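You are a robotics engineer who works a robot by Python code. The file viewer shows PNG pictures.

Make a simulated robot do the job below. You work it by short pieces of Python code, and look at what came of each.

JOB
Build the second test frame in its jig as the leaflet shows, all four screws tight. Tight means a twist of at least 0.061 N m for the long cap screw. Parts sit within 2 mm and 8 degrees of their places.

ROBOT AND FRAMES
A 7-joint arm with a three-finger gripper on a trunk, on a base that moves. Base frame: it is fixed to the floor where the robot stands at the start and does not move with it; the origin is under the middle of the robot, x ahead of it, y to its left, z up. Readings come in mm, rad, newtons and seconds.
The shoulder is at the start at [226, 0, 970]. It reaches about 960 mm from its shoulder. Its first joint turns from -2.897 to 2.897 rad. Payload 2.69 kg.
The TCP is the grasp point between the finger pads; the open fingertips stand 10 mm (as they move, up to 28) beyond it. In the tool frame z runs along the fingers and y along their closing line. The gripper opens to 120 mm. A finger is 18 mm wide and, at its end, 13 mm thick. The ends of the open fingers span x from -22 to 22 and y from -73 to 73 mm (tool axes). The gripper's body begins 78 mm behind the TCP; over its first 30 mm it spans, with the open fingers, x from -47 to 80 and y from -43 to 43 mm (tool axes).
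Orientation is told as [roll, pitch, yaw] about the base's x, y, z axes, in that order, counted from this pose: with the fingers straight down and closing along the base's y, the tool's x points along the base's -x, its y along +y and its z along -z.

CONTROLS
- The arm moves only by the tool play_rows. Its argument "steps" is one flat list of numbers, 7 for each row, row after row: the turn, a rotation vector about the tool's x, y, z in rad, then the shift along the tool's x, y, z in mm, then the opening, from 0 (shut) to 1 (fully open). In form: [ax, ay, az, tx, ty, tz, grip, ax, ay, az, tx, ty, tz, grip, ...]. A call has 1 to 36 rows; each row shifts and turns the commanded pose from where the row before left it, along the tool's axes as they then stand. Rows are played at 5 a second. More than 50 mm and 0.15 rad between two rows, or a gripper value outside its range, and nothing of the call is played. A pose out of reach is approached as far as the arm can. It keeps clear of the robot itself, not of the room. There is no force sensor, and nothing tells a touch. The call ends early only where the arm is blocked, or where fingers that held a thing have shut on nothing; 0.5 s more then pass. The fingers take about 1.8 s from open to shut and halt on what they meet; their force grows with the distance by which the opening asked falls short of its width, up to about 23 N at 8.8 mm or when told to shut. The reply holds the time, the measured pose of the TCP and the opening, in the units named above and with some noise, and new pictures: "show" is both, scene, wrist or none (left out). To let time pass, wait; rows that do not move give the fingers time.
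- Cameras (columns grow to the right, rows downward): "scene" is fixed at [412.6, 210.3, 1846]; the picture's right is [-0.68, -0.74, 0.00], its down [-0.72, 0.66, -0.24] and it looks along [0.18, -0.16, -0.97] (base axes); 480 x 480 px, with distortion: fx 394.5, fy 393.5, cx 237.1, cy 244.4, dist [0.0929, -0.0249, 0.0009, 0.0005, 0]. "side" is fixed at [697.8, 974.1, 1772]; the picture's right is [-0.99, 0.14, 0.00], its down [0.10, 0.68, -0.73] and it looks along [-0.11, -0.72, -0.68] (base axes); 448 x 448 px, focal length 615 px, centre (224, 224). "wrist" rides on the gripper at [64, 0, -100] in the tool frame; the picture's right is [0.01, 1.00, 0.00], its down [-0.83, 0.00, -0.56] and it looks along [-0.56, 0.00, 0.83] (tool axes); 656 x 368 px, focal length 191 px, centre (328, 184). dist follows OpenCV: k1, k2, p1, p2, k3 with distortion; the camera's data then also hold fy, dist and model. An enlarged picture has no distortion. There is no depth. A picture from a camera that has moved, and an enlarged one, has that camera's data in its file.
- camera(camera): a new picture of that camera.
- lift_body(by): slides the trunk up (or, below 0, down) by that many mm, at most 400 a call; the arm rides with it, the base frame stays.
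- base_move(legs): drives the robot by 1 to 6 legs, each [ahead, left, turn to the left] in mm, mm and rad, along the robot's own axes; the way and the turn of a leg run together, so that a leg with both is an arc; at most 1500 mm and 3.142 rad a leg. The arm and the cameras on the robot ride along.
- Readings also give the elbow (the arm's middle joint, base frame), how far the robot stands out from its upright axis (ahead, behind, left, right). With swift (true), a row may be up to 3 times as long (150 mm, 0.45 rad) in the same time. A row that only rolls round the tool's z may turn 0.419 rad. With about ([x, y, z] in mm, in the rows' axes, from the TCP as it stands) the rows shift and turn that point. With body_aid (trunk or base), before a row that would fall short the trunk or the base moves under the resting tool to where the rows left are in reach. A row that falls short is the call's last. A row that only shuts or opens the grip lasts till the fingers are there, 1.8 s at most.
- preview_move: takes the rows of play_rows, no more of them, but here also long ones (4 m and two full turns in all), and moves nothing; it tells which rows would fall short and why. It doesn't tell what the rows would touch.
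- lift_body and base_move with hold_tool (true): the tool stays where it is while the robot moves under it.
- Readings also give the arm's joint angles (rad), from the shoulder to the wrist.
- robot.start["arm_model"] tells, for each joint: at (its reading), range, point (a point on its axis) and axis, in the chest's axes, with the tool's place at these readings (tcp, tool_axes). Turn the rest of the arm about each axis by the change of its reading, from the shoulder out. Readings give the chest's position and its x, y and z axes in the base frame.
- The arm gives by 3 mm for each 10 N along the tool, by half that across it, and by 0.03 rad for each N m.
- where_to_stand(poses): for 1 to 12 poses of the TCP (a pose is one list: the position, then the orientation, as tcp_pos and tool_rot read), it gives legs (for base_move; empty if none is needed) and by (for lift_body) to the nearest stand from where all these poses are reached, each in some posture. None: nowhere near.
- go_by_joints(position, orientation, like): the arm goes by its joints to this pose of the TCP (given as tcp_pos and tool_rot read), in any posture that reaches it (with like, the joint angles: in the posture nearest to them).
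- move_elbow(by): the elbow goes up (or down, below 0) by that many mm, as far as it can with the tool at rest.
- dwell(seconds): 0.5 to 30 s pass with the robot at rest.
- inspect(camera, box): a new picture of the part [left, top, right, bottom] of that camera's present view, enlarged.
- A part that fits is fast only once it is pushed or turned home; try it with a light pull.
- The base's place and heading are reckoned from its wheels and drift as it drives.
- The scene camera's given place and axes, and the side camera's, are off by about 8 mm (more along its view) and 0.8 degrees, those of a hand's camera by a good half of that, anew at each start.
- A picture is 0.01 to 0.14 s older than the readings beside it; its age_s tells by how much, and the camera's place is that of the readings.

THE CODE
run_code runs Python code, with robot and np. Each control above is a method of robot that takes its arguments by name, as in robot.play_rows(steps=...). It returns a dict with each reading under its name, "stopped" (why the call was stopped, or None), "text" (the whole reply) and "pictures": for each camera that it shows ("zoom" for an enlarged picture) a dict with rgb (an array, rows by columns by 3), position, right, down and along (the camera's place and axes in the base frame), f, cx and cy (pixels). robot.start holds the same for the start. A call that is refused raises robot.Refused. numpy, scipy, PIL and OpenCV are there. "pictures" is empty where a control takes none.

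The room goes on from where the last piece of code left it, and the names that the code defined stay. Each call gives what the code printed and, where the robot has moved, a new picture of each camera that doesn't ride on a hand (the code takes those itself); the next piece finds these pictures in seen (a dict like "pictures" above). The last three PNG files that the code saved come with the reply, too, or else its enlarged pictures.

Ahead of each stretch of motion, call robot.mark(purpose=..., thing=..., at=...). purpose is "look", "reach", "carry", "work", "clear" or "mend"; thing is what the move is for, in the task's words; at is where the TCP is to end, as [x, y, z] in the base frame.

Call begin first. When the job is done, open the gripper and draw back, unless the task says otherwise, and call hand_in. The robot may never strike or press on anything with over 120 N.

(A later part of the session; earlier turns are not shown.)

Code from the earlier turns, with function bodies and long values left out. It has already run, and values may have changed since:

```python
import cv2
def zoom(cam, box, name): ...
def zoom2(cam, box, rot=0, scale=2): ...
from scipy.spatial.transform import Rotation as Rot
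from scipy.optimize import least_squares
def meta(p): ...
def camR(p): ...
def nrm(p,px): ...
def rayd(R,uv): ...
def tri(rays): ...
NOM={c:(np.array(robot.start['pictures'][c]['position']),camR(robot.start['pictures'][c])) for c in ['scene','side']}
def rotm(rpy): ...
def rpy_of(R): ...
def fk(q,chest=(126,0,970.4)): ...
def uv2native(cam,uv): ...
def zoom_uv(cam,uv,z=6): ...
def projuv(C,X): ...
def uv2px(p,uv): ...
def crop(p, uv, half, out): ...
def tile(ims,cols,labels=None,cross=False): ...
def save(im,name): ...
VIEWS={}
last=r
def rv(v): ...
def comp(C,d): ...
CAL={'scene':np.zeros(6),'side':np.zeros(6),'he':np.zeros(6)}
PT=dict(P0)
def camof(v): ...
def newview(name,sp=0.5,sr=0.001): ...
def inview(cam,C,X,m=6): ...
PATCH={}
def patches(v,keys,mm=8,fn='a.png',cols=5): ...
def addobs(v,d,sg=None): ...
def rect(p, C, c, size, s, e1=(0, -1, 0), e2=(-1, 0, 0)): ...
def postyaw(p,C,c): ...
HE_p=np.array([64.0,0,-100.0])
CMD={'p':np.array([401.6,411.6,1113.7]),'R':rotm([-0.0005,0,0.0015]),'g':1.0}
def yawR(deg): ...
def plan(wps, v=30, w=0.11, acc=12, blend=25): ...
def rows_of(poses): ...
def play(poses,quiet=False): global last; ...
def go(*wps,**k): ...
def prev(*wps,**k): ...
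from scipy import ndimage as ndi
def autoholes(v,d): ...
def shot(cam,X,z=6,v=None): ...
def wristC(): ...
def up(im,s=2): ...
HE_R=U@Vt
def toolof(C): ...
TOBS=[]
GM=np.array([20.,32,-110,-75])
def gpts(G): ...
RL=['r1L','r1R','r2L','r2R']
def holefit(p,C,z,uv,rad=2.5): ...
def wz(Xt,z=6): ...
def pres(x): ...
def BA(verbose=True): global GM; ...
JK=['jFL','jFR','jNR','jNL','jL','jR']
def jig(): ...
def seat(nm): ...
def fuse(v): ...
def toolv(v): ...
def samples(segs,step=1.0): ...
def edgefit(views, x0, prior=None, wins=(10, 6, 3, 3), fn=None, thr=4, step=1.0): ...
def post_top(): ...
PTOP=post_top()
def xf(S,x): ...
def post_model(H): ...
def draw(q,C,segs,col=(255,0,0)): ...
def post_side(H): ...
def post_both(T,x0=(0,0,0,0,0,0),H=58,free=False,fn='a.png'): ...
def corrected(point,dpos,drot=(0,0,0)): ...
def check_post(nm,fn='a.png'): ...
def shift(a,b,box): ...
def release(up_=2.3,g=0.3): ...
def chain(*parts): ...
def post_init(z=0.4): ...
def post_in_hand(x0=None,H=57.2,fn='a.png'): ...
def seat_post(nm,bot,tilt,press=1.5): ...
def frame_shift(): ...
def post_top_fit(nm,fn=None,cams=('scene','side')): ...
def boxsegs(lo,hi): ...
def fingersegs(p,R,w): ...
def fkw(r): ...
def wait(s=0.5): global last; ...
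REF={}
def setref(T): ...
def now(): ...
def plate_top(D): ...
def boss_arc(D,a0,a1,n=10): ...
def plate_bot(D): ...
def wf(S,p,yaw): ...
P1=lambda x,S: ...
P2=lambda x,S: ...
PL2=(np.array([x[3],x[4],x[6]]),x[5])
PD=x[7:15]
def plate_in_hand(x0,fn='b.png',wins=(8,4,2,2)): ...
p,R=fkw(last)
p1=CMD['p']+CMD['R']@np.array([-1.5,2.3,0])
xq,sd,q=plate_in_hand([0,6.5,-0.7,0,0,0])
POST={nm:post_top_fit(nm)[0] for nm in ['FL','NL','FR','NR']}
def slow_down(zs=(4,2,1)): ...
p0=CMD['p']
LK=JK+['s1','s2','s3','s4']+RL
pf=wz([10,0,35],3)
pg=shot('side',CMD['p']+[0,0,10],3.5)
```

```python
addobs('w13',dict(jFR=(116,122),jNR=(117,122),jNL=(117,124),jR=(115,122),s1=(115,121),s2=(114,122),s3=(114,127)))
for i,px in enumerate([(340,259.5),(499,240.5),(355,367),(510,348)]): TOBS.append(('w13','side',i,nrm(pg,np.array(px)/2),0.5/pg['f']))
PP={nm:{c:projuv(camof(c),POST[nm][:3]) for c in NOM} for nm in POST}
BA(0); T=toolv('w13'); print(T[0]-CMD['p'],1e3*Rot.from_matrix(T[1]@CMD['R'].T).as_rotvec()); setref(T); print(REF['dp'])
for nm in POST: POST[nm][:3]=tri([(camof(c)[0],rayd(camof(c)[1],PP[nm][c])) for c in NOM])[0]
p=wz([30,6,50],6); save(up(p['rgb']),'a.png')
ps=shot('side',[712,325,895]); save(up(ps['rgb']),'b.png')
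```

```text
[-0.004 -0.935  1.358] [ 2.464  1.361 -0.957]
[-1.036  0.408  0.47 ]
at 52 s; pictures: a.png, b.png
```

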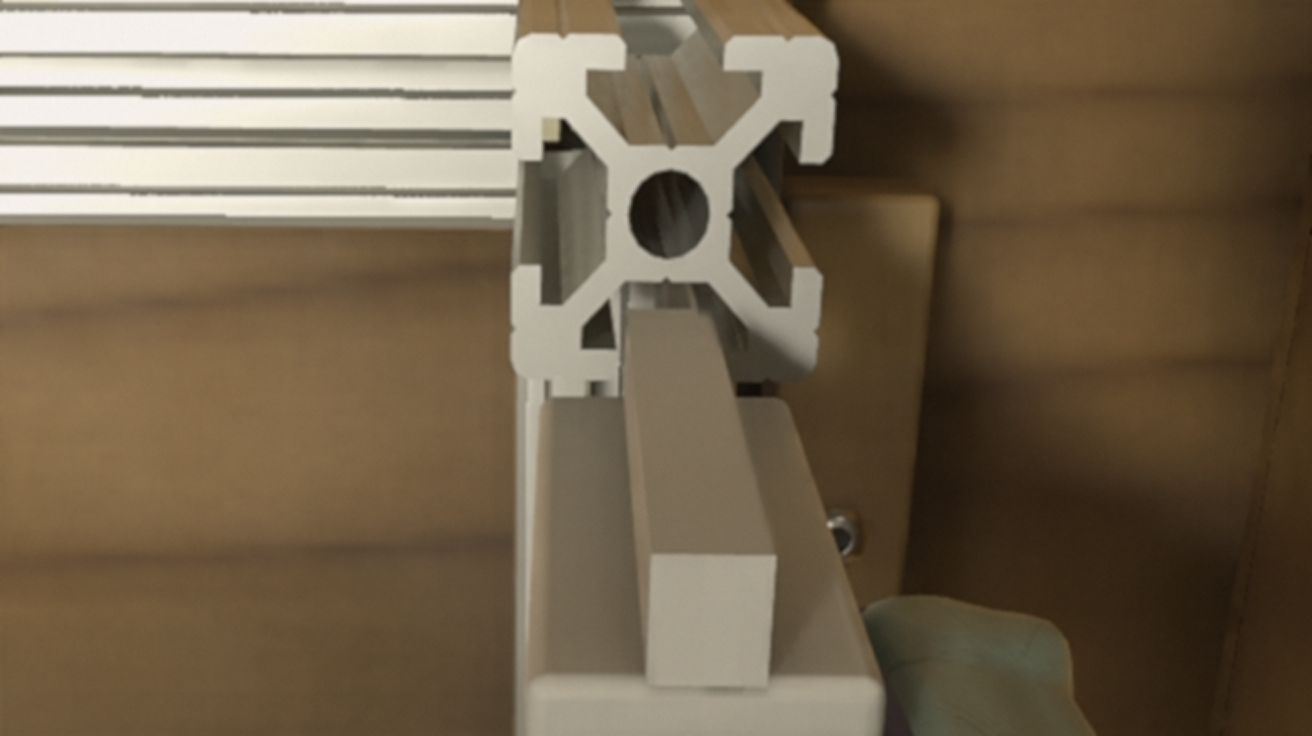

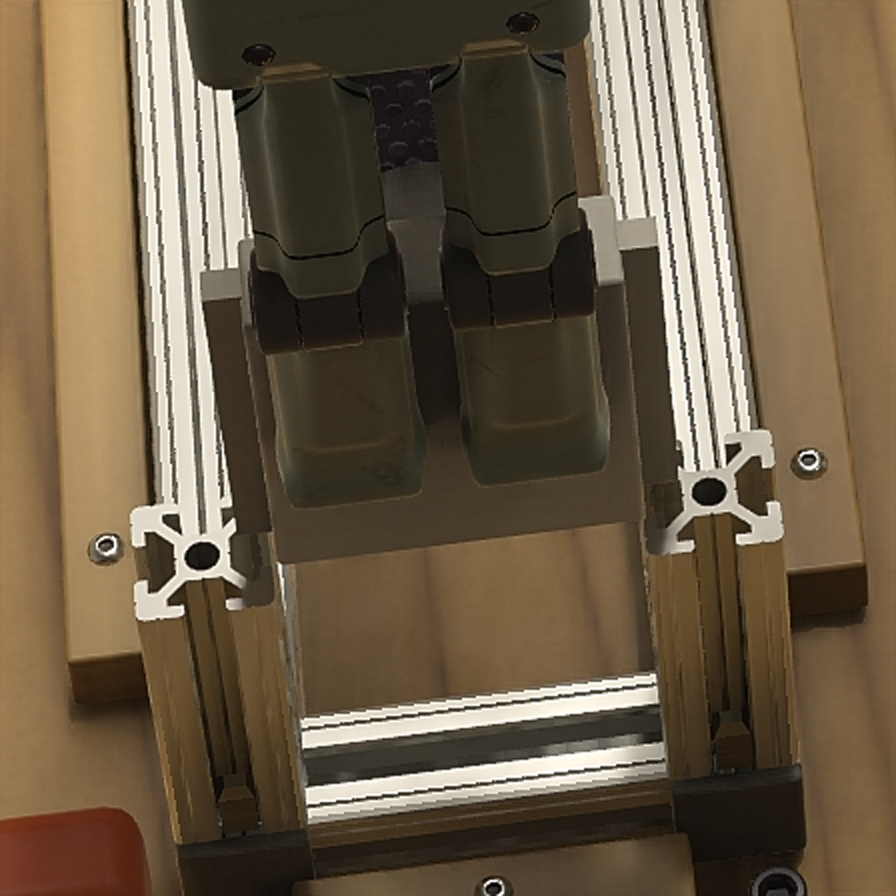

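```python
def plate_end(D):
    W,T_,Wt,tt,H=D[:5]; S=[[[Wt,-tt+.6,H],[Wt,tt-.6,H]]]
    for t in (-1,1): S+=[[[W,t*(tt+1.3),H-.2],[W,t*(T_-1),H-.2]],[[Wt,t*tt,H-12],[Wt,t*tt,H-1]]]
    return np.array(S,float)
def plate_sidev(D,f=1):
    W,T_,Wt,tt,H=D[:5]; S=[[[-W+3,f*T_,H-.2],[W-3,f*T_,H-.2]]]
    for s in (-1,1): S+=[[[s*Wt,-tt+.6,0],[s*Wt,tt-.6,0]],[[s*(W+1.5),tt,0],[s*(Wt-.6),tt,0]],[[s*(W+1.5),-tt,0],[s*(Wt-.6),-tt,0]],[[s*Wt,f*tt,3],[s*Wt,f*tt,40]]]
    return np.array(S,float)
def Tx(T,d): return (T[0]+d[:3],rv(d[3:6])@T[1])
def camT(T): return comp((T[0]+T[1]@HE_p,T[1]@HE_R),CAL['he'])
def postsegs(nm): return xf(PTOP,np.r_[POST[nm][:3],0,0,POST[nm][3]])
def plate_fit(T,xq,near,far,fn='a.png'):
    pa=wz([30,xq[1],50],6); pb=wz([4,xq[1],0],3.8); ps=shot('side',T[0]+[0,xq[1],-40])
    vs=[(pa,lambda x:(camT(Tx(T,x[6:])),np.r_[postsegs(near),Tx(T,x[6:])[0]+xf(plate_end(PD),x)@Tx(T,x[6:])[1].T])),
        (pb,lambda x:(pb['Ct'],xf(plate_top(PD),x))),
        (ps,lambda x:(ps['C'],Tx(T,x[6:])[0]+xf(plate_sidev(PD),x)@Tx(T,x[6:])[1].T))]
    x,sd,q=edgefit(vs,np.r_[xq[:6],np.zeros(6)],prior=lambda x:np.r_[x[3:5]/0.02,x[6:9]/0.4,x[9:12]/0.0007],fn=fn,wins=(6,4,2,2),step=0.6)
    T2=Tx(T,x[6:]); bt=x[:3]+rv(x[3:6])@[0,0,PD[4]]; bot=T2[0]+T2[1]@bt; tilt=rpy_of(T2[1]@rv(x[3:6]))
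    tgt=(POST[near][:3]+POST[far][:3])/2; d=POST[far]-POST[near]; ty=np.arctan2(d[1],d[0])
    print('fit',x,q); print('bottom-target',bot-tgt,'tilt',1e3*tilt,'target yaw',1e3*ty)
    return x[:6],T2,bt,tgt,ty
xq,T,bt,tgt,ty=plate_fit(T,np.r_[xq[:3],0,0,0],'NL','FL'); setref(T)
```

```text
fit [ 0.894  6.33  -0.702 -0.002 -0.002  0.001  0.216 -0.972 -1.499  0.017  0.     0.   ] 0.9335664335664335
bottom-target [-0.622 -0.703  4.989] tilt [21.885 -0.158  3.398] target yaw 5.567960942495948
at 52 s; pictures: a.png
```

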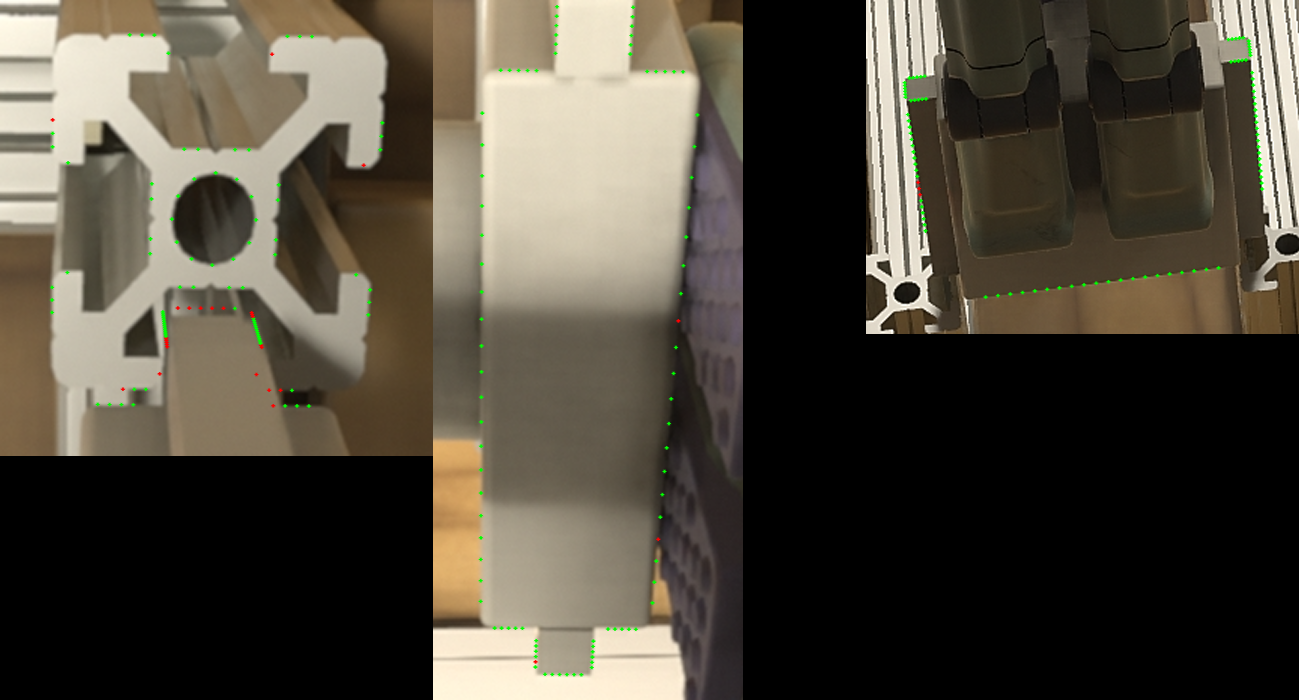

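```python
def edgefit(views,x0,prior=None,wins=(10,6,3,3),fn=None,thr=4,step=1.0,sig=0.7):
    x=np.array(x0,float); data=[]
    for p,f in views:
        C,S=f(x); S=np.asarray(S,float); L=np.linalg.norm(S[:,1]-S[:,0],axis=1); si=[];t=[]
        for i,l in enumerate(L):
            n=int(np.clip(l/step,1,20)); si+=[i]*n; t+=list((np.arange(n)+.5)/n)
        im=cv2.GaussianBlur(p['rgb'].astype('f4'),(0,0),0.7)
        data.append((np.stack([ndi.spline_filter(im[...,c],3) for c in range(3)],-1),np.array(si),np.array(t)[:,None]))
    def pts(x,j):
        p,f=views[j]; C,S=f(x); S=np.asarray(S,float); _,si,t=data[j]
        X=S[si,0]*(1-t)+S[si,1]*t; a=uv2px(p,projuv(C,X)); b=uv2px(p,projuv(C,X+1e-3*(S[si,1]-S[si,0]))); d=b-a; d/=np.linalg.norm(d,axis=1)[:,None]
        return a,np.c_[-d[:,1],d[:,0]]
    for w in wins:
        M=[]
        for j in range(len(views)):
            a,n=pts(x,j); im=data[j][0]; s=np.arange(-w-1,w+1.01,0.25)
            Q=a[:,None]+s[None,:,None]*n[:,None]-0.5
            pr=np.stack([ndi.map_coordinates(im[...,c],[Q[...,1],Q[...,0]],order=3,mode='nearest',prefilter=False) for c in range(3)],-1)
            g=np.linalg.norm(pr[:,4:]-pr[:,:-4],axis=2)/1.73; sc=s[2:-2]
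            ismax=(g[:,1:-1]>=g[:,2:])&(g[:,1:-1]>=g[:,:-2]); gw=g[:,1:-1]*ismax*np.exp(-(sc[1:-1]/w)**2)
            k=gw.argmax(1)+1; ii=np.arange(len(k)); g0,g1,g2=g[ii,k-1],g[ii,k],g[ii,k+1]
            off=sc[k]+0.25*np.clip(0.5*(g0-g2)/(g0-2*g1+g2-1e-9),-1,1)
            ok=(g1>thr)&(gw.max(1)>0)&(a[:,0]>2)&(a[:,1]>2)&(a[:,0]<im.shape[1]-2)&(a[:,1]<im.shape[0]-2)
            M.append((a+off[:,None]*n,n,ok))
        c=max(0.6,w/4)
        def ee(x): return np.concatenate([((pts(x,j)[0]-m)*n).sum(1)[ok] for j,(m,n,ok) in enumerate(M)])
        def res(x):
            e=ee(x); e=np.sign(e)*c*np.sqrt(np.log1p((e/c)**2))/sig
            return np.r_[e,prior(x)] if prior else e
        so=least_squares(res,x,x_scale='jac'); x=so.x
    sd=np.sqrt(np.diag(np.linalg.pinv(so.jac.T@so.jac)))
    if fn:
        ims=[]
        for j,(p,f) in enumerate(views):
            a,n=pts(x,j); lo=np.clip(a.min(0)-20,0,None).astype(int); hi=np.minimum(a.max(0)+20,p['rgb'].shape[1::-1]).astype(int)
            sc=min(520/(hi[1]-lo[1]),(1200/len(views))/(hi[0]-lo[0]),6); im=up(p['rgb'][lo[1]:hi[1],lo[0]:hi[0]],sc).copy()
            m,n,ok=M[j]; e=np.abs(((a-m)*n).sum(1))
            for q,o,e1 in zip(a,ok,e): cv2.circle(im,tuple(int(v) for v in ((q-lo)*sc-0.5)*16),20,(0,255,0) if o and e1<1 else (255,0,0),-1,cv2.LINE_AA,4)
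            ims.append(im)
        save(tile(ims,len(ims)),fn)
    return x,sd,round(float(np.mean(np.abs(ee(x))<1)),2)
def plate_end(D):
    W,T_,Wt,tt,H=D[:5]; S=[]
    for t in (-1,1): S+=[[[W,t*(tt+1.8),H-.2],[W,t*(T_-1),H-.2]],[[Wt,t*tt,H-12],[Wt,t*tt,H-3]]]
    S+=[[[W-.2,T_,H-15],[W-.2,T_,H-2]]]
    return np.array(S,float)
T=toolv('w13')
xq,T,bt,tgt,ty=plate_fit(T,xq,'NL','FL'); setref(T)
```

```text
fit [ 0.86   6.33  -0.63  -0.005 -0.002  0.     0.131  0.006 -0.807  0.001  0.    -0.   ] 0.88
bottom-target [-0.627 -0.47   5.492] tilt [ 8.114 -0.894  3.717] target yaw 5.567960942495948
at 52 s; pictures: a.png
```

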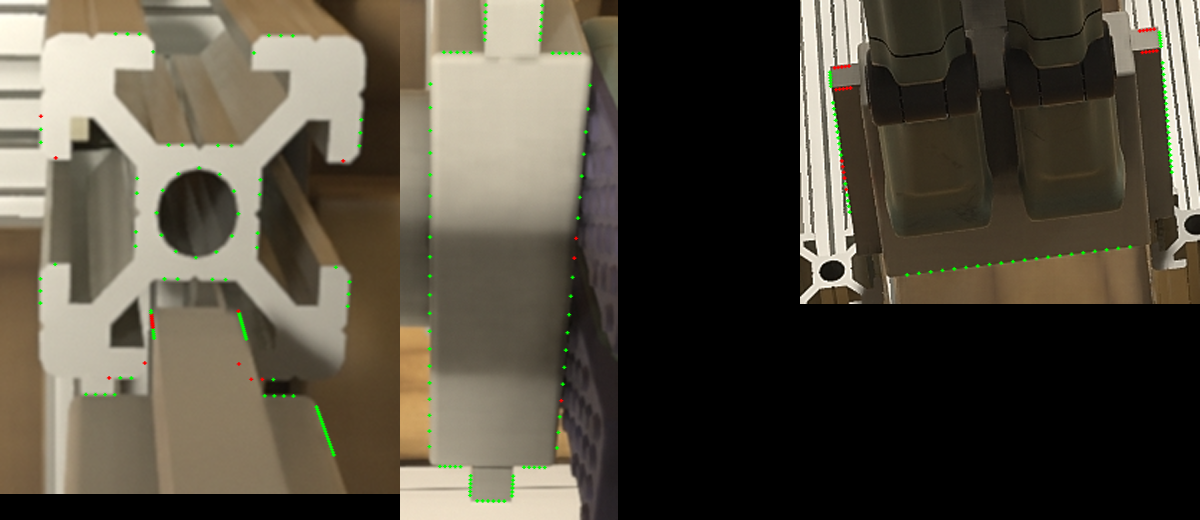

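```python
def plate_fit(T,xq,near,far,fn='a.png',f=1):
    pa=wz([30,xq[1],50],6); pb=wz([6,xq[1],0],3.4); ps=shot('side',T[0]+[0,xq[1],-40])
    D=lambda x:np.r_[PD[:4],x[12]]
    vs=[(pa,lambda x:(camT(Tx(T,x[6:])),np.r_[postsegs(near),Tx(T,x[6:])[0]+xf(plate_end(D(x)),x)@Tx(T,x[6:])[1].T])),
        (pb,lambda x:(pb['Ct'],xf(plate_top(PD),x))),
        (ps,lambda x:(ps['C'],Tx(T,x[6:])[0]+xf(plate_sidev(D(x)),x)@Tx(T,x[6:])[1].T))]
    x,sd,q=edgefit(vs,np.r_[xq[:6],np.zeros(6),PD[4]],prior=lambda x:np.r_[x[3:5]/0.02,x[6:9]/0.4,x[9:12]/0.0007,(x[12]-PD[4])/0.5],fn=fn,wins=(6,4,2,2),step=0.6)
    T2=Tx(T,x[6:]); bt=x[:3]+rv(x[3:6])@[0,0,x[12]]; bot=T2[0]+T2[1]@bt; tilt=rpy_of(T2[1]@rv(x[3:6]))
    tgt=(POST[near][:3]+POST[far][:3])/2; d=POST[far]-POST[near]; ty=np.arctan2(d[1],d[0])
    print('fit',x,q); print('bottom-target',bot-tgt,'tilt',1e3*tilt,'target yaw',1e3*ty)
    return x[:6],T2,bt,tgt,ty
xq,T,bt,tgt,ty=plate_fit(toolv('w13'),xq,'NL','FL',fn=None); setref(T)
bot=T[0]+T[1]@bt; d=tgt-bot
p1,R1=corrected(bot,np.r_[d[:2],-1],[-0.005,0,0.001]); h=-d[2]-1-1.0
play([(p1-[0,0,z],R1,CMD['g']) for z in np.array([0,0.4,0.75,1])*h])
xq,T,bt,tgt,ty=plate_fit(now(),xq,'NL','FL'); setref(T)
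```

```text
fit [ 0.813  6.315 -0.576 -0.006 -0.004 -0.     0.064 -0.049 -0.177  0.     0.    -0.    55.758] 0.91
bottom-target [-0.585 -0.473  5.415] tilt [ 9.218 -2.014  3.996] target yaw 5.567960942495948
t 53.0 cmd [712.791 319.443 931.614] d [ 0.709 -1.043  1.986] drot [-4.018  2.948  0.006] dcam [-0.192 -0.159  2.086] grip 29.2
fit [ 0.858  6.326 -0.611 -0.006 -0.004 -0.001 -0.833  0.334 -0.624  0.    -0.     0.    55.674] 0.92
bottom-target [0.34  0.188 0.66 ] tilt [-1.743 -2.849  2.148] target yaw 5.567960942495948
at 53 s; pictures: scene, side, a.png
```

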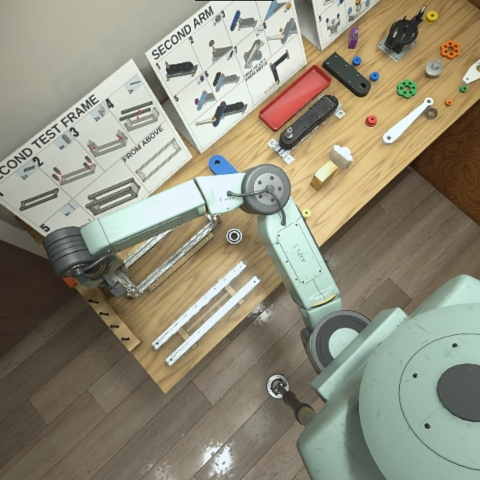

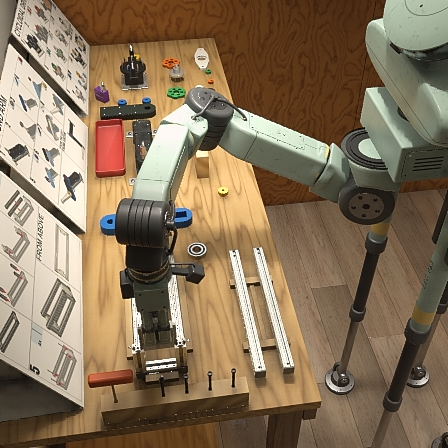

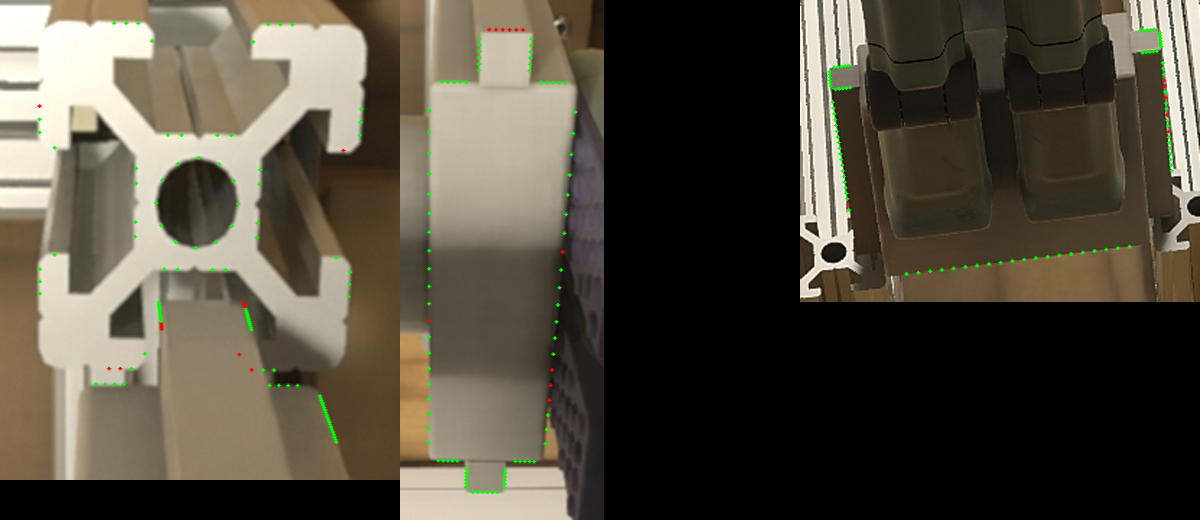

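```python
PD[4]=55.7
bot=T[0]+T[1]@bt
p1,R1=corrected(bot,np.array([-0.25,-0.15,0]),[0,0,0.002])
play([(p1-[0,0,z],R1,CMD['g']) for z in (0.5,1.5,3,4.2,5)])
xq,T,bt,tgt,ty=plate_fit(now(),xq,'NL','FL'); setref(T)
```

```text
t 54.3 cmd [712.553 319.294 926.614] d [0.447 0.406 0.486] drot [-4.021  2.944 -1.994] dcam [-0.653  0.218  1.486] grip 29.2
fit [ 0.508  6.323 -0.27  -0.008 -0.001  0.001  0.364 -0.78   0.265  0.     0.    -0.    55.676] 0.85
bottom-target [-0.934  0.312 -6.032] tilt [-1.229  1.247  2.199] target yaw 5.567960942495948
at 54 s; pictures: scene, side, a.png
```

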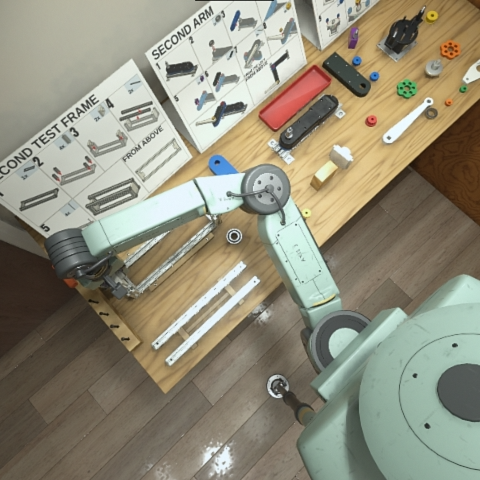

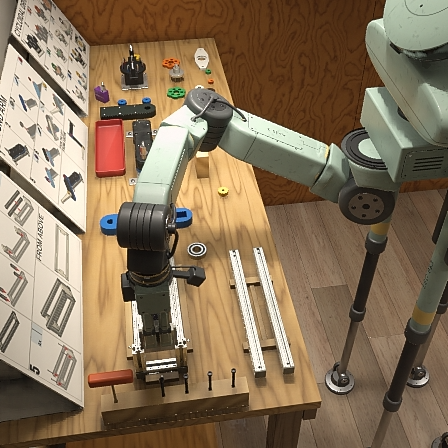

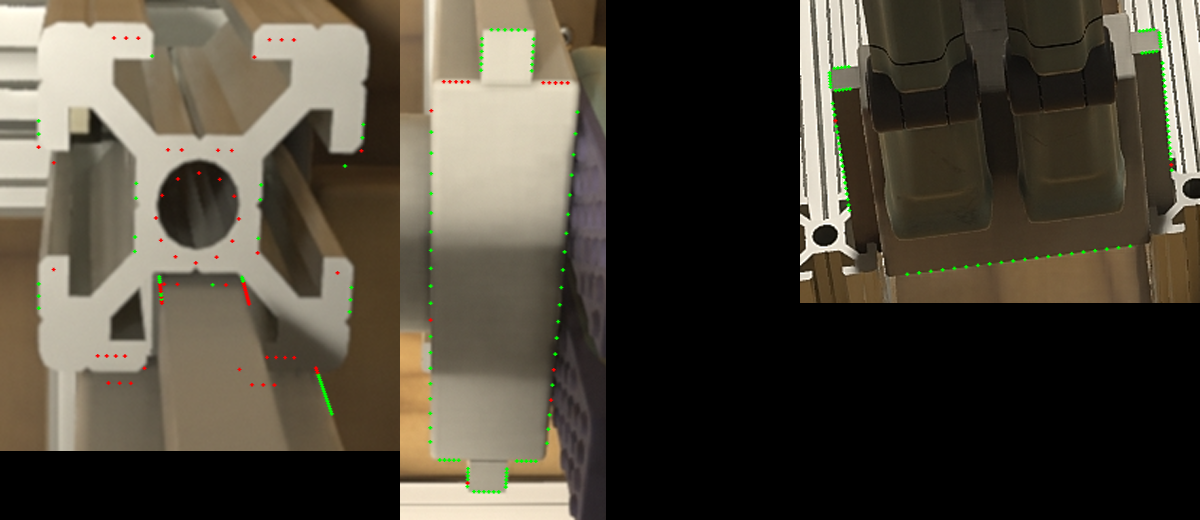

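```python
r=go((CMD['p']+[0.1,-0.7,-48],None,None),v=8,acc=3)
def posts_side(nms):
    for nm in nms:
        X=POST[nm][:3]; p=shot('side',X)
        x,sd,q=edgefit([(p,lambda x:(p['C'],xf(PTOP,np.r_[x[:2],X[2],0,0,x[2]])))],np.r_[X[:2],0],wins=(4,3,2,2),step=0.5)
        print(nm,x[:2]-seat(nm)[:2],round(x[2],4),q)
posts_side(['FL','NL'])
def look2(Xt,Xw,z=4,fn='a.png'):
    pf=wz(Xt,z); ps=shot('side',Xw); save(tile([up(pf['rgb'][:,104:552],1.4),up(ps['rgb'],1.3)],2),fn)
look2([25,6,0],[712,325,860])
```

```text
t 56.4 cmd [712.653 318.594 878.614] d [ 0.447 -0.394  1.486] drot [-4.021  2.944 -1.994] dcam [ 0.447 -0.082 -0.014] grip 29.2
FL [-0.6    0.411] 0.0143 1.0
NL [-0.642 -0.071] -0.0005 0.96
at 56 s; pictures: scene, side, a.png
```

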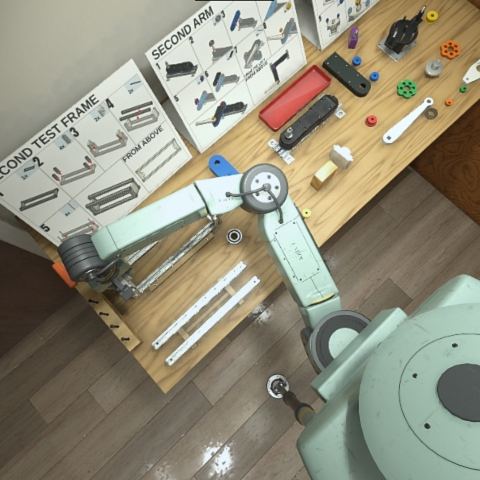

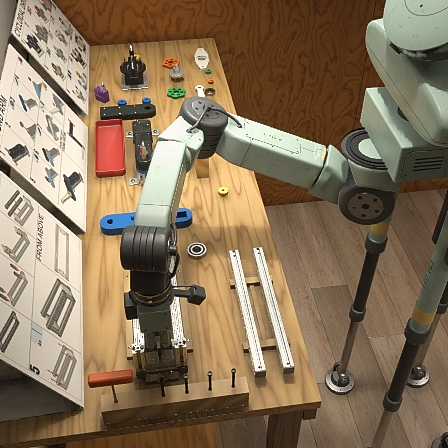

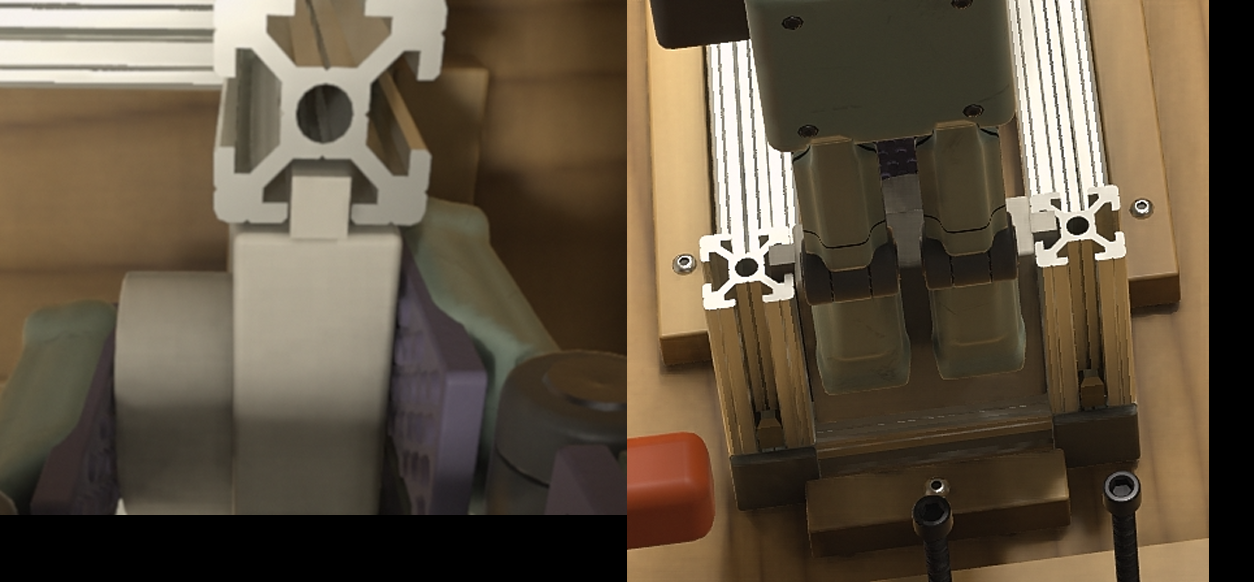

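```python
R1=rv([0,0,-0.007])@CMD['R']; p1=CMD['p']+[0,-0.05,0]
play([(p1-[0,0,z],R1,CMD['g']) for z in (1.5,4,5.5,6.3)])
posts_side(['FL','NL']); Tn=now(); print(Tn[0]+Tn[1]@bt)
look2([25,6,0],[712,325,860])
```

```text
t 57.3 cmd [712.653 318.544 872.314] d [ 0.047 -0.344  2.586] drot [-2.01   2.965  5.003] dcam [0.145 0.02  3.286] grip 29.2
FL [-0.579  0.298] 0.0165 1.0
NL [-0.739 -0.165] 0.0018 0.99
[712.5   323.663 818.482]
at 57 s; pictures: scene, side, a.png
```

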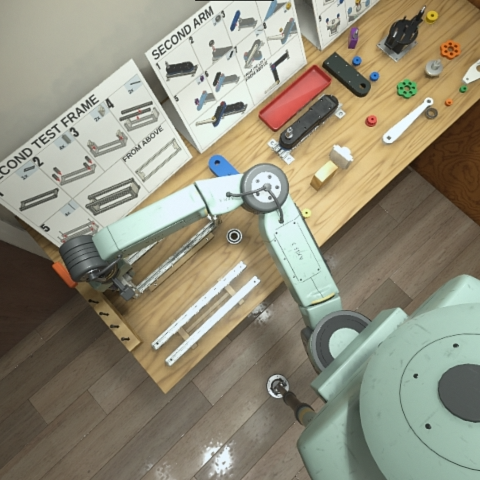

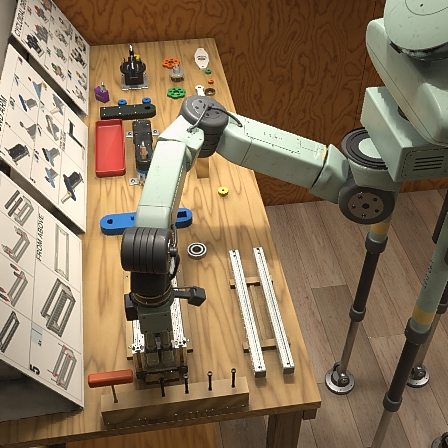

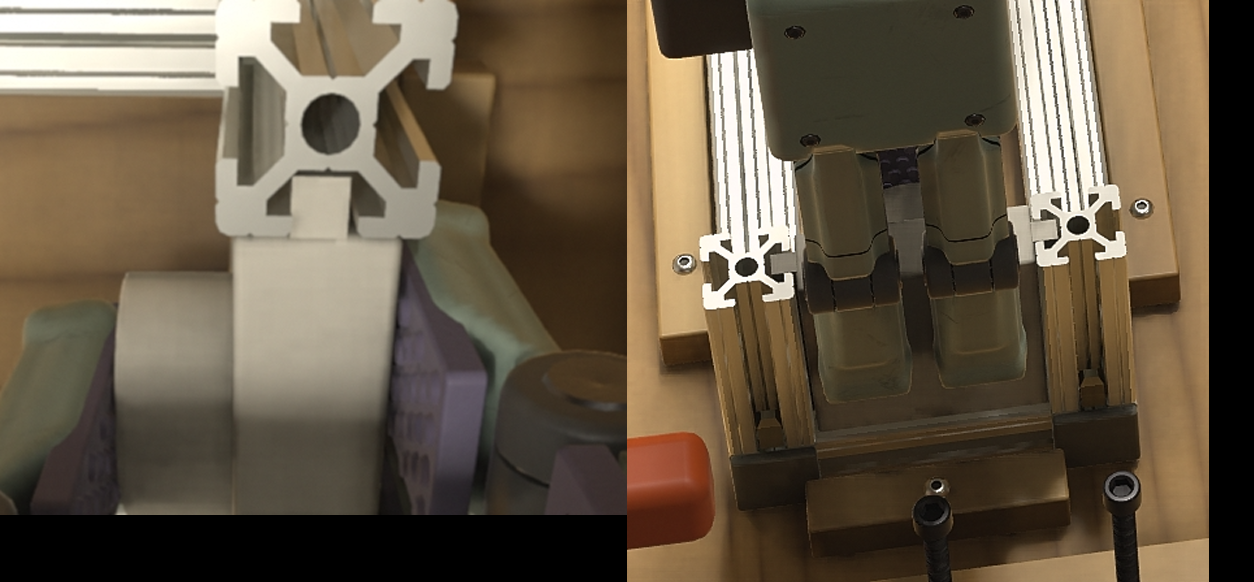

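```python
robot.mark(purpose='clear',thing='first end plate',at=[712.6,318.5,874])
play([(CMD['p'],CMD['R'],0.35)],quiet=True)
B=wf(np.array([0,-6.5,0]),*PL2)+[-0.2,-0.2,1.0]; p0=CMD['p']
wp=[([p0[0],p0[1],940],None,None),([B[0],B[1],935],rotm([0,0,PL2[1]-np.pi]),None),(B,None,None)]
prev(*wp,v=42,w=0.14,acc=10,blend=22)
robot.mark(purpose='reach',thing='second end plate',at=B.tolist())
r=go(*wp,v=42,w=0.14,acc=10,blend=22); print(r['joint angles'],r['elbow'])
pf=wz([0,0,15],2.6); save(up(pf['rgb'],1.5),'a.png')
p,R=fkw(last); print(p-CMD['p'])
xq,sd,q=plate_in_hand(np.r_[(PL2[0]-p-[-1,0.6,0.9])@R,0,0,0]); print(xq,sd,q)
for nm in ['FL','NL','FR','NR']:
    x,q=post_top_fit(nm); print(nm,x,x[:3]-seat(nm),q); POST[nm]=x
```

```text
29 every row is in reach
t 64.4 cmd [ 574.942 -332.194  856.271] d [ 0.958 -0.606 -0.571] drot [-2.068  0.849  1.161] dcam [1.431 1.398 0.929] grip 42.5
[1.805, 1.864, -1.508, 1.716, -1.276, 1.59, -0.15] [219.5, -272.3, 1077.0]
[ 2.303 -1.42   0.841]
[-0.868 -7.451  1.473  0.001 -0.003 -0.   ] [0.149 0.029 0.29  0.009 0.005 0.001] 0.92
FL [749.252 324.758 876.626   0.014] [-0.559  0.305 47.206] 0.99
NL [674.698 324.412 876.588   0.   ] [-0.763 -0.164 47.154] 1.0
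FR [750.329  43.706 876.54    0.004] [ 0.639 -0.791 47.11 ] 1.0
NR [675.418  43.528 876.538  -0.001] [ 0.122 -0.89  47.114] 1.0
at 64 s; pictures: scene, side, a.png, b.png
```

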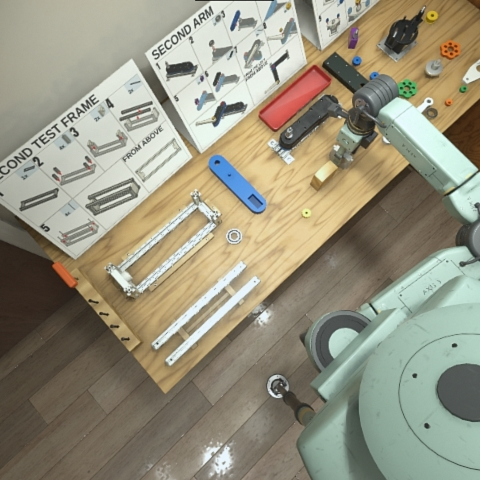

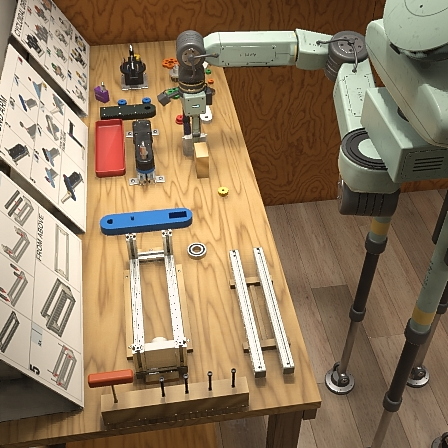

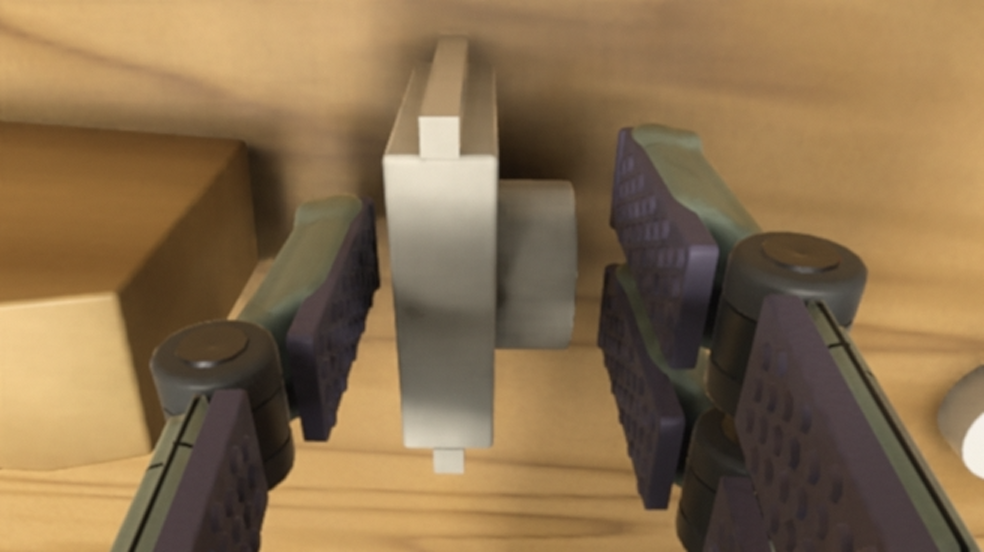

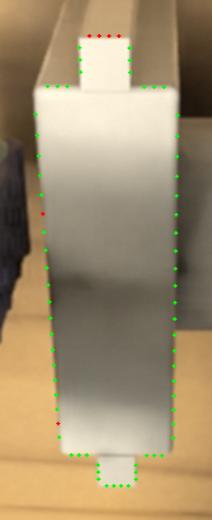

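```python
p1=CMD['p']+CMD['R']@np.array([-0.6,-0.8,0])
r=play([(p1,CMD['R'],0.31),(p1,CMD['R'],0.15)])
xq,sd,q=plate_in_hand([0,-6.6,1.4,0,0,0],fn='b.png'); print(xq,q)
assert 27<r['grip_width']<31 and q>0.7
robot.mark(purpose='carry',thing='second end plate',at=[712.9,50.5,876])
p0=CMD['p']
r=play(chain(lambda:plan([([p0[0],p0[1],950],None,None),([712.6,50.2,968],rotm([0,0,0.002]),None),([712.6,50.2,945],None,None)],v=38,w=0.14,acc=9),slow_down)); print(r['joint angles'])
pw=newview('w14'); fuse('w14'); print(patches('w14',LK,cols=6))
pg=shot('side',CMD['p']+[0,0,10],3.5); save(up(pg['rgb']),'c.png')
```

```text
t 65.5 cmd [ 574.285 -331.44   856.271] d [ 2.315 -1.16   0.629] drot [-4.063  0.701  1.162] dcam [2.288 1.044 0.429] grip 29.2
[-0.042 -6.489  1.278  0.001 -0.005  0.   ] 0.9
t 72.2 cmd [712.6  50.2 938. ] d [ 1.   0.6 -0.4] drot [1.988 3.008 3.997] dcam [ 0.4    0.328 -0.5  ] grip 29.2
[1.038, 1.892, -1.272, 1.84, -1.175, 1.758, -2.255]
['jFL', 'jFR', 'jNR', 'jNL', 'jL', 'jR']
at 72 s; pictures: scene, side, b.png, a.png, c.png
```

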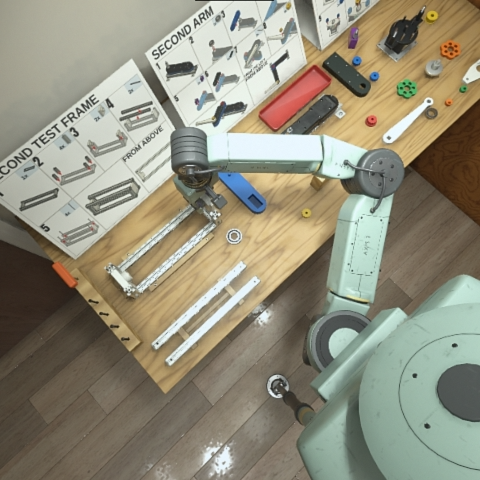

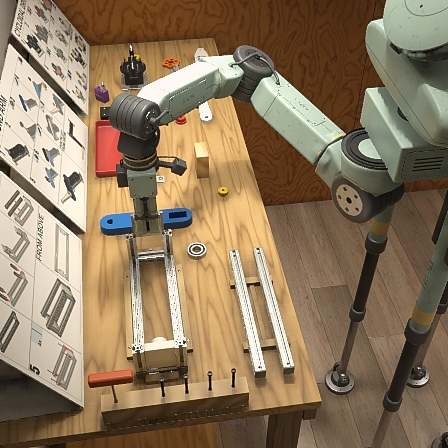

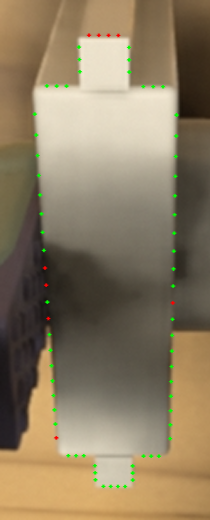

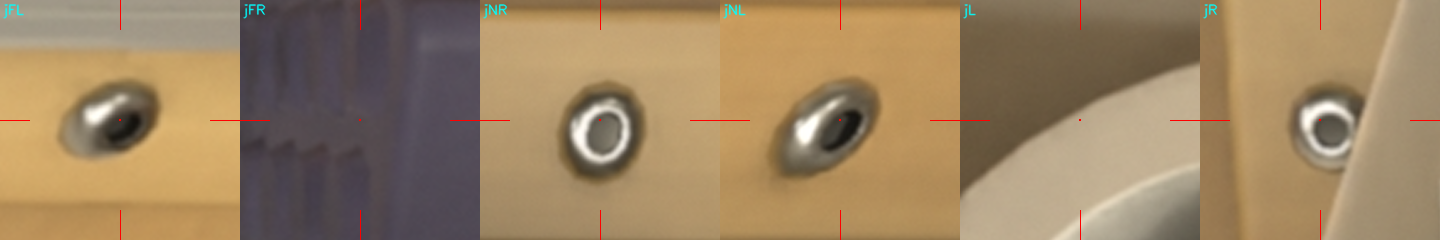

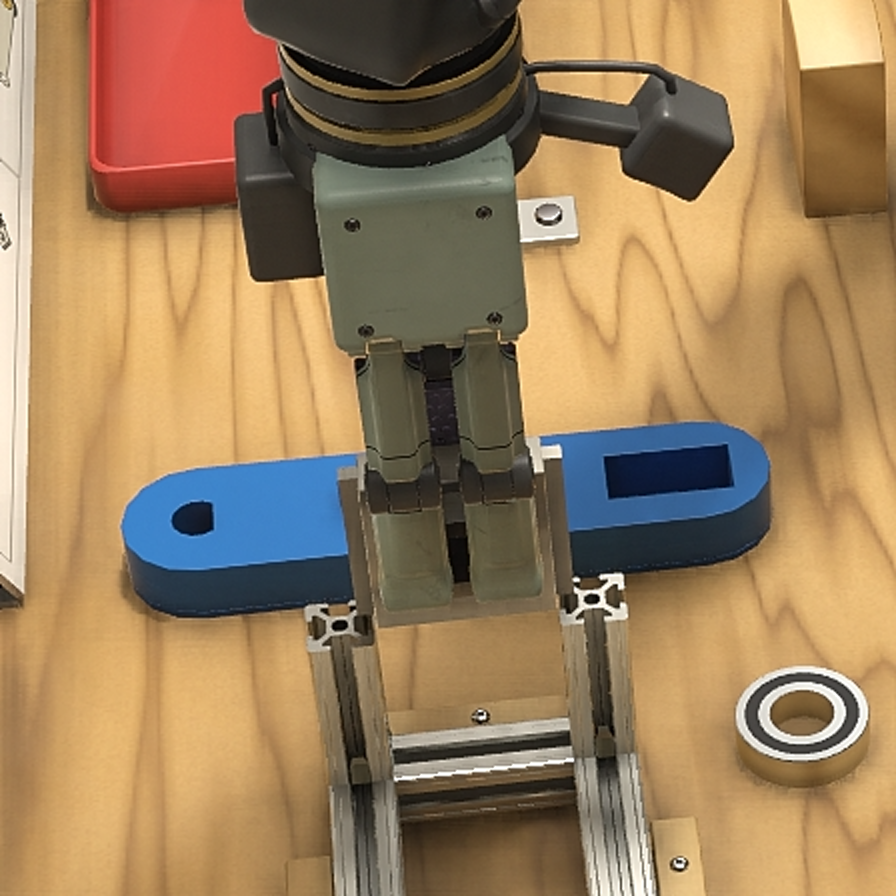

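```python
def pnp(v,d,gm=None,pg=None,T0=None):
    T0=T0 or toolof(VIEWS[v]['C']); Cs=camof('side')
    def res(x):
        T=Tx(T0,x); C=camT(T); e=[x[:3]/0.6,x[3:]/0.0012]
        for k,px in d.items():
            q=PATCH[v,k]; e.append((projuv(C,PT[k])-nrm(q,px))/np.hypot(2/q['f'],0.2/q['f0']))
        if gm:
            for g,px in zip(gpts(GM),gm): e.append((projuv(Cs,T[0]+T[1]@g)-nrm(pg,np.array(px)/2))*pg['f']/0.5)
        return np.concatenate(e)
    s=least_squares(res,np.zeros(6),x_scale=[1,1,1,.002,.002,.002]); T=Tx(T0,s.x)
    print('pnp',T[0]-CMD['p'],1e3*Rot.from_matrix(T[1]@CMD['R'].T).as_rotvec(),'max res',round(np.abs(s.fun).max(),2)); return T
T=pnp('w14',dict(jFL=(122,125),jNR=(124,133),jNL=(121,130),jR=(131,131)),[(352,225),(484,213),(365.5,331),(494.5,318)],pg)
def plate_end(D):
    W,T_,Wt,tt,H=D[:5]; S=[]
    for t in (-1,1): S+=[[[W,t*(tt+1.8),H-.2],[W,t*(T_-1),H-.2]],[[Wt,t*tt,H-12],[Wt,t*tt,H-3]]]
    S+=[[[W-.2,-T_,H-15],[W-.2,-T_,H-2]]]
    return np.array(S,float)
xq,T,bt,tgt,ty=plate_fit(T,xq,'NR','FR'); setref(T); print(REF['dp'])
```

```text
pnp [ 0.062 -0.075 -0.189] [0.291 0.992 0.847] max res 1.17
fit [-0.009 -6.488  1.155  0.002 -0.     0.    -0.017 -0.086 -0.079  0.     0.    -0.    55.654] 0.9
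bottom-target [-0.245 -0.162  4.382] tilt [-1.73   0.753  2.395] target yaw 2.3696986394220607
[-1.26   0.695  0.038]
at 72 s; pictures: a.png
```

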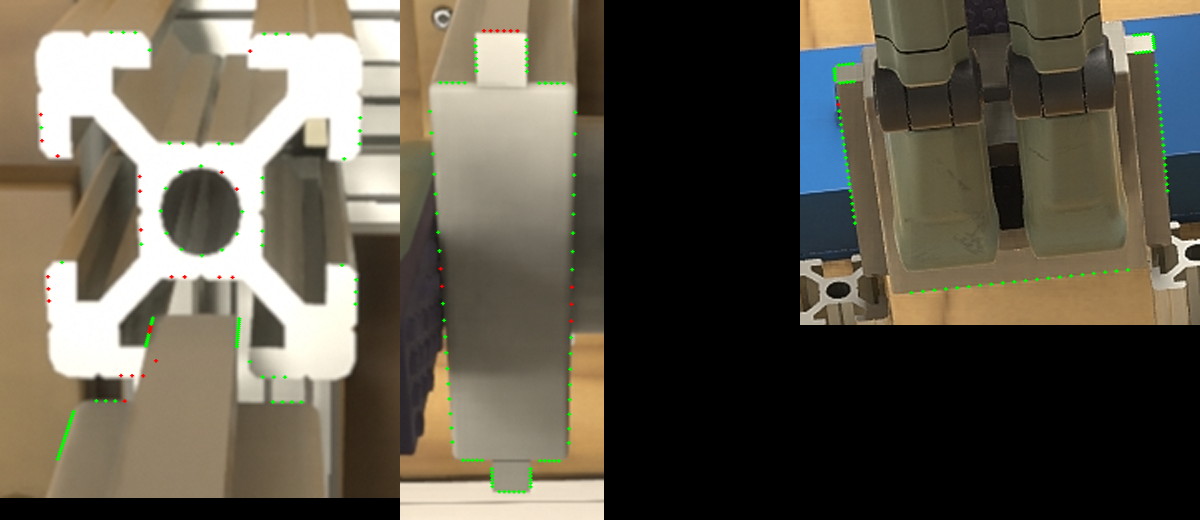

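```python
p1=CMD['p']+[0.15,0.1,0]; R1=CMD['R']
play([(p1-[0,0,z],R1,CMD['g']) for z in (1.2,2.7,3.7)])
xq,T,bt,tgt,ty=plate_fit(now(),xq,'NR','FR'); setref(T)
e=T[0]+T[1]@bt-tgt
if np.abs(e[:2]).max()<0.6:
    p1=CMD['p']-np.r_[0.7*e[:2],0]
    play([(p1-[0,0,z],R1,CMD['g']) for z in (0.5,1.5,3,4.2,5)])
    Tn=now(); print(Tn[0]+Tn[1]@bt-tgt); posts_side(['FR','NR']); print(plate_in_hand(xq,fn=None))
    look2([30,-6,45],[712,44,880],6,'b.png')
```

```text
t 73.1 cmd [712.75  50.3  934.3 ] d [2.15 0.2  1.8 ] drot [1.988 3.008 3.997] dcam [0.35  0.128 1.5  ] grip 29.2
fit [-0.005 -6.489  1.178  0.002 -0.001  0.    -0.273 -0.309  0.294  0.     0.    -0.    55.611] 0.9
bottom-target [0.055 0.057 1.699] tilt [-0.394  0.336  2.119] target yaw 2.3696986394220607
t 74.5 cmd [712.712  50.26  929.3  ] d [ 2.088  0.54  -0.3  ] drot [1.988 3.008 3.997] dcam [0.388 0.168 0.6  ] grip 29.2
[-0.415  0.382 -2.514]
FR [ 0.618 -0.733] 0.0038 0.95
NR [ 0.116 -0.89 ] -0.0008 0.95
(array([-0.265, -6.527,  1.714,  0.001, -0.009, -0.   ]), array([0.151, 0.03 , 0.3  , 0.009, 0.005, 0.001]), 0.89)
at 74 s; pictures: scene, side, a.png, b.png
```

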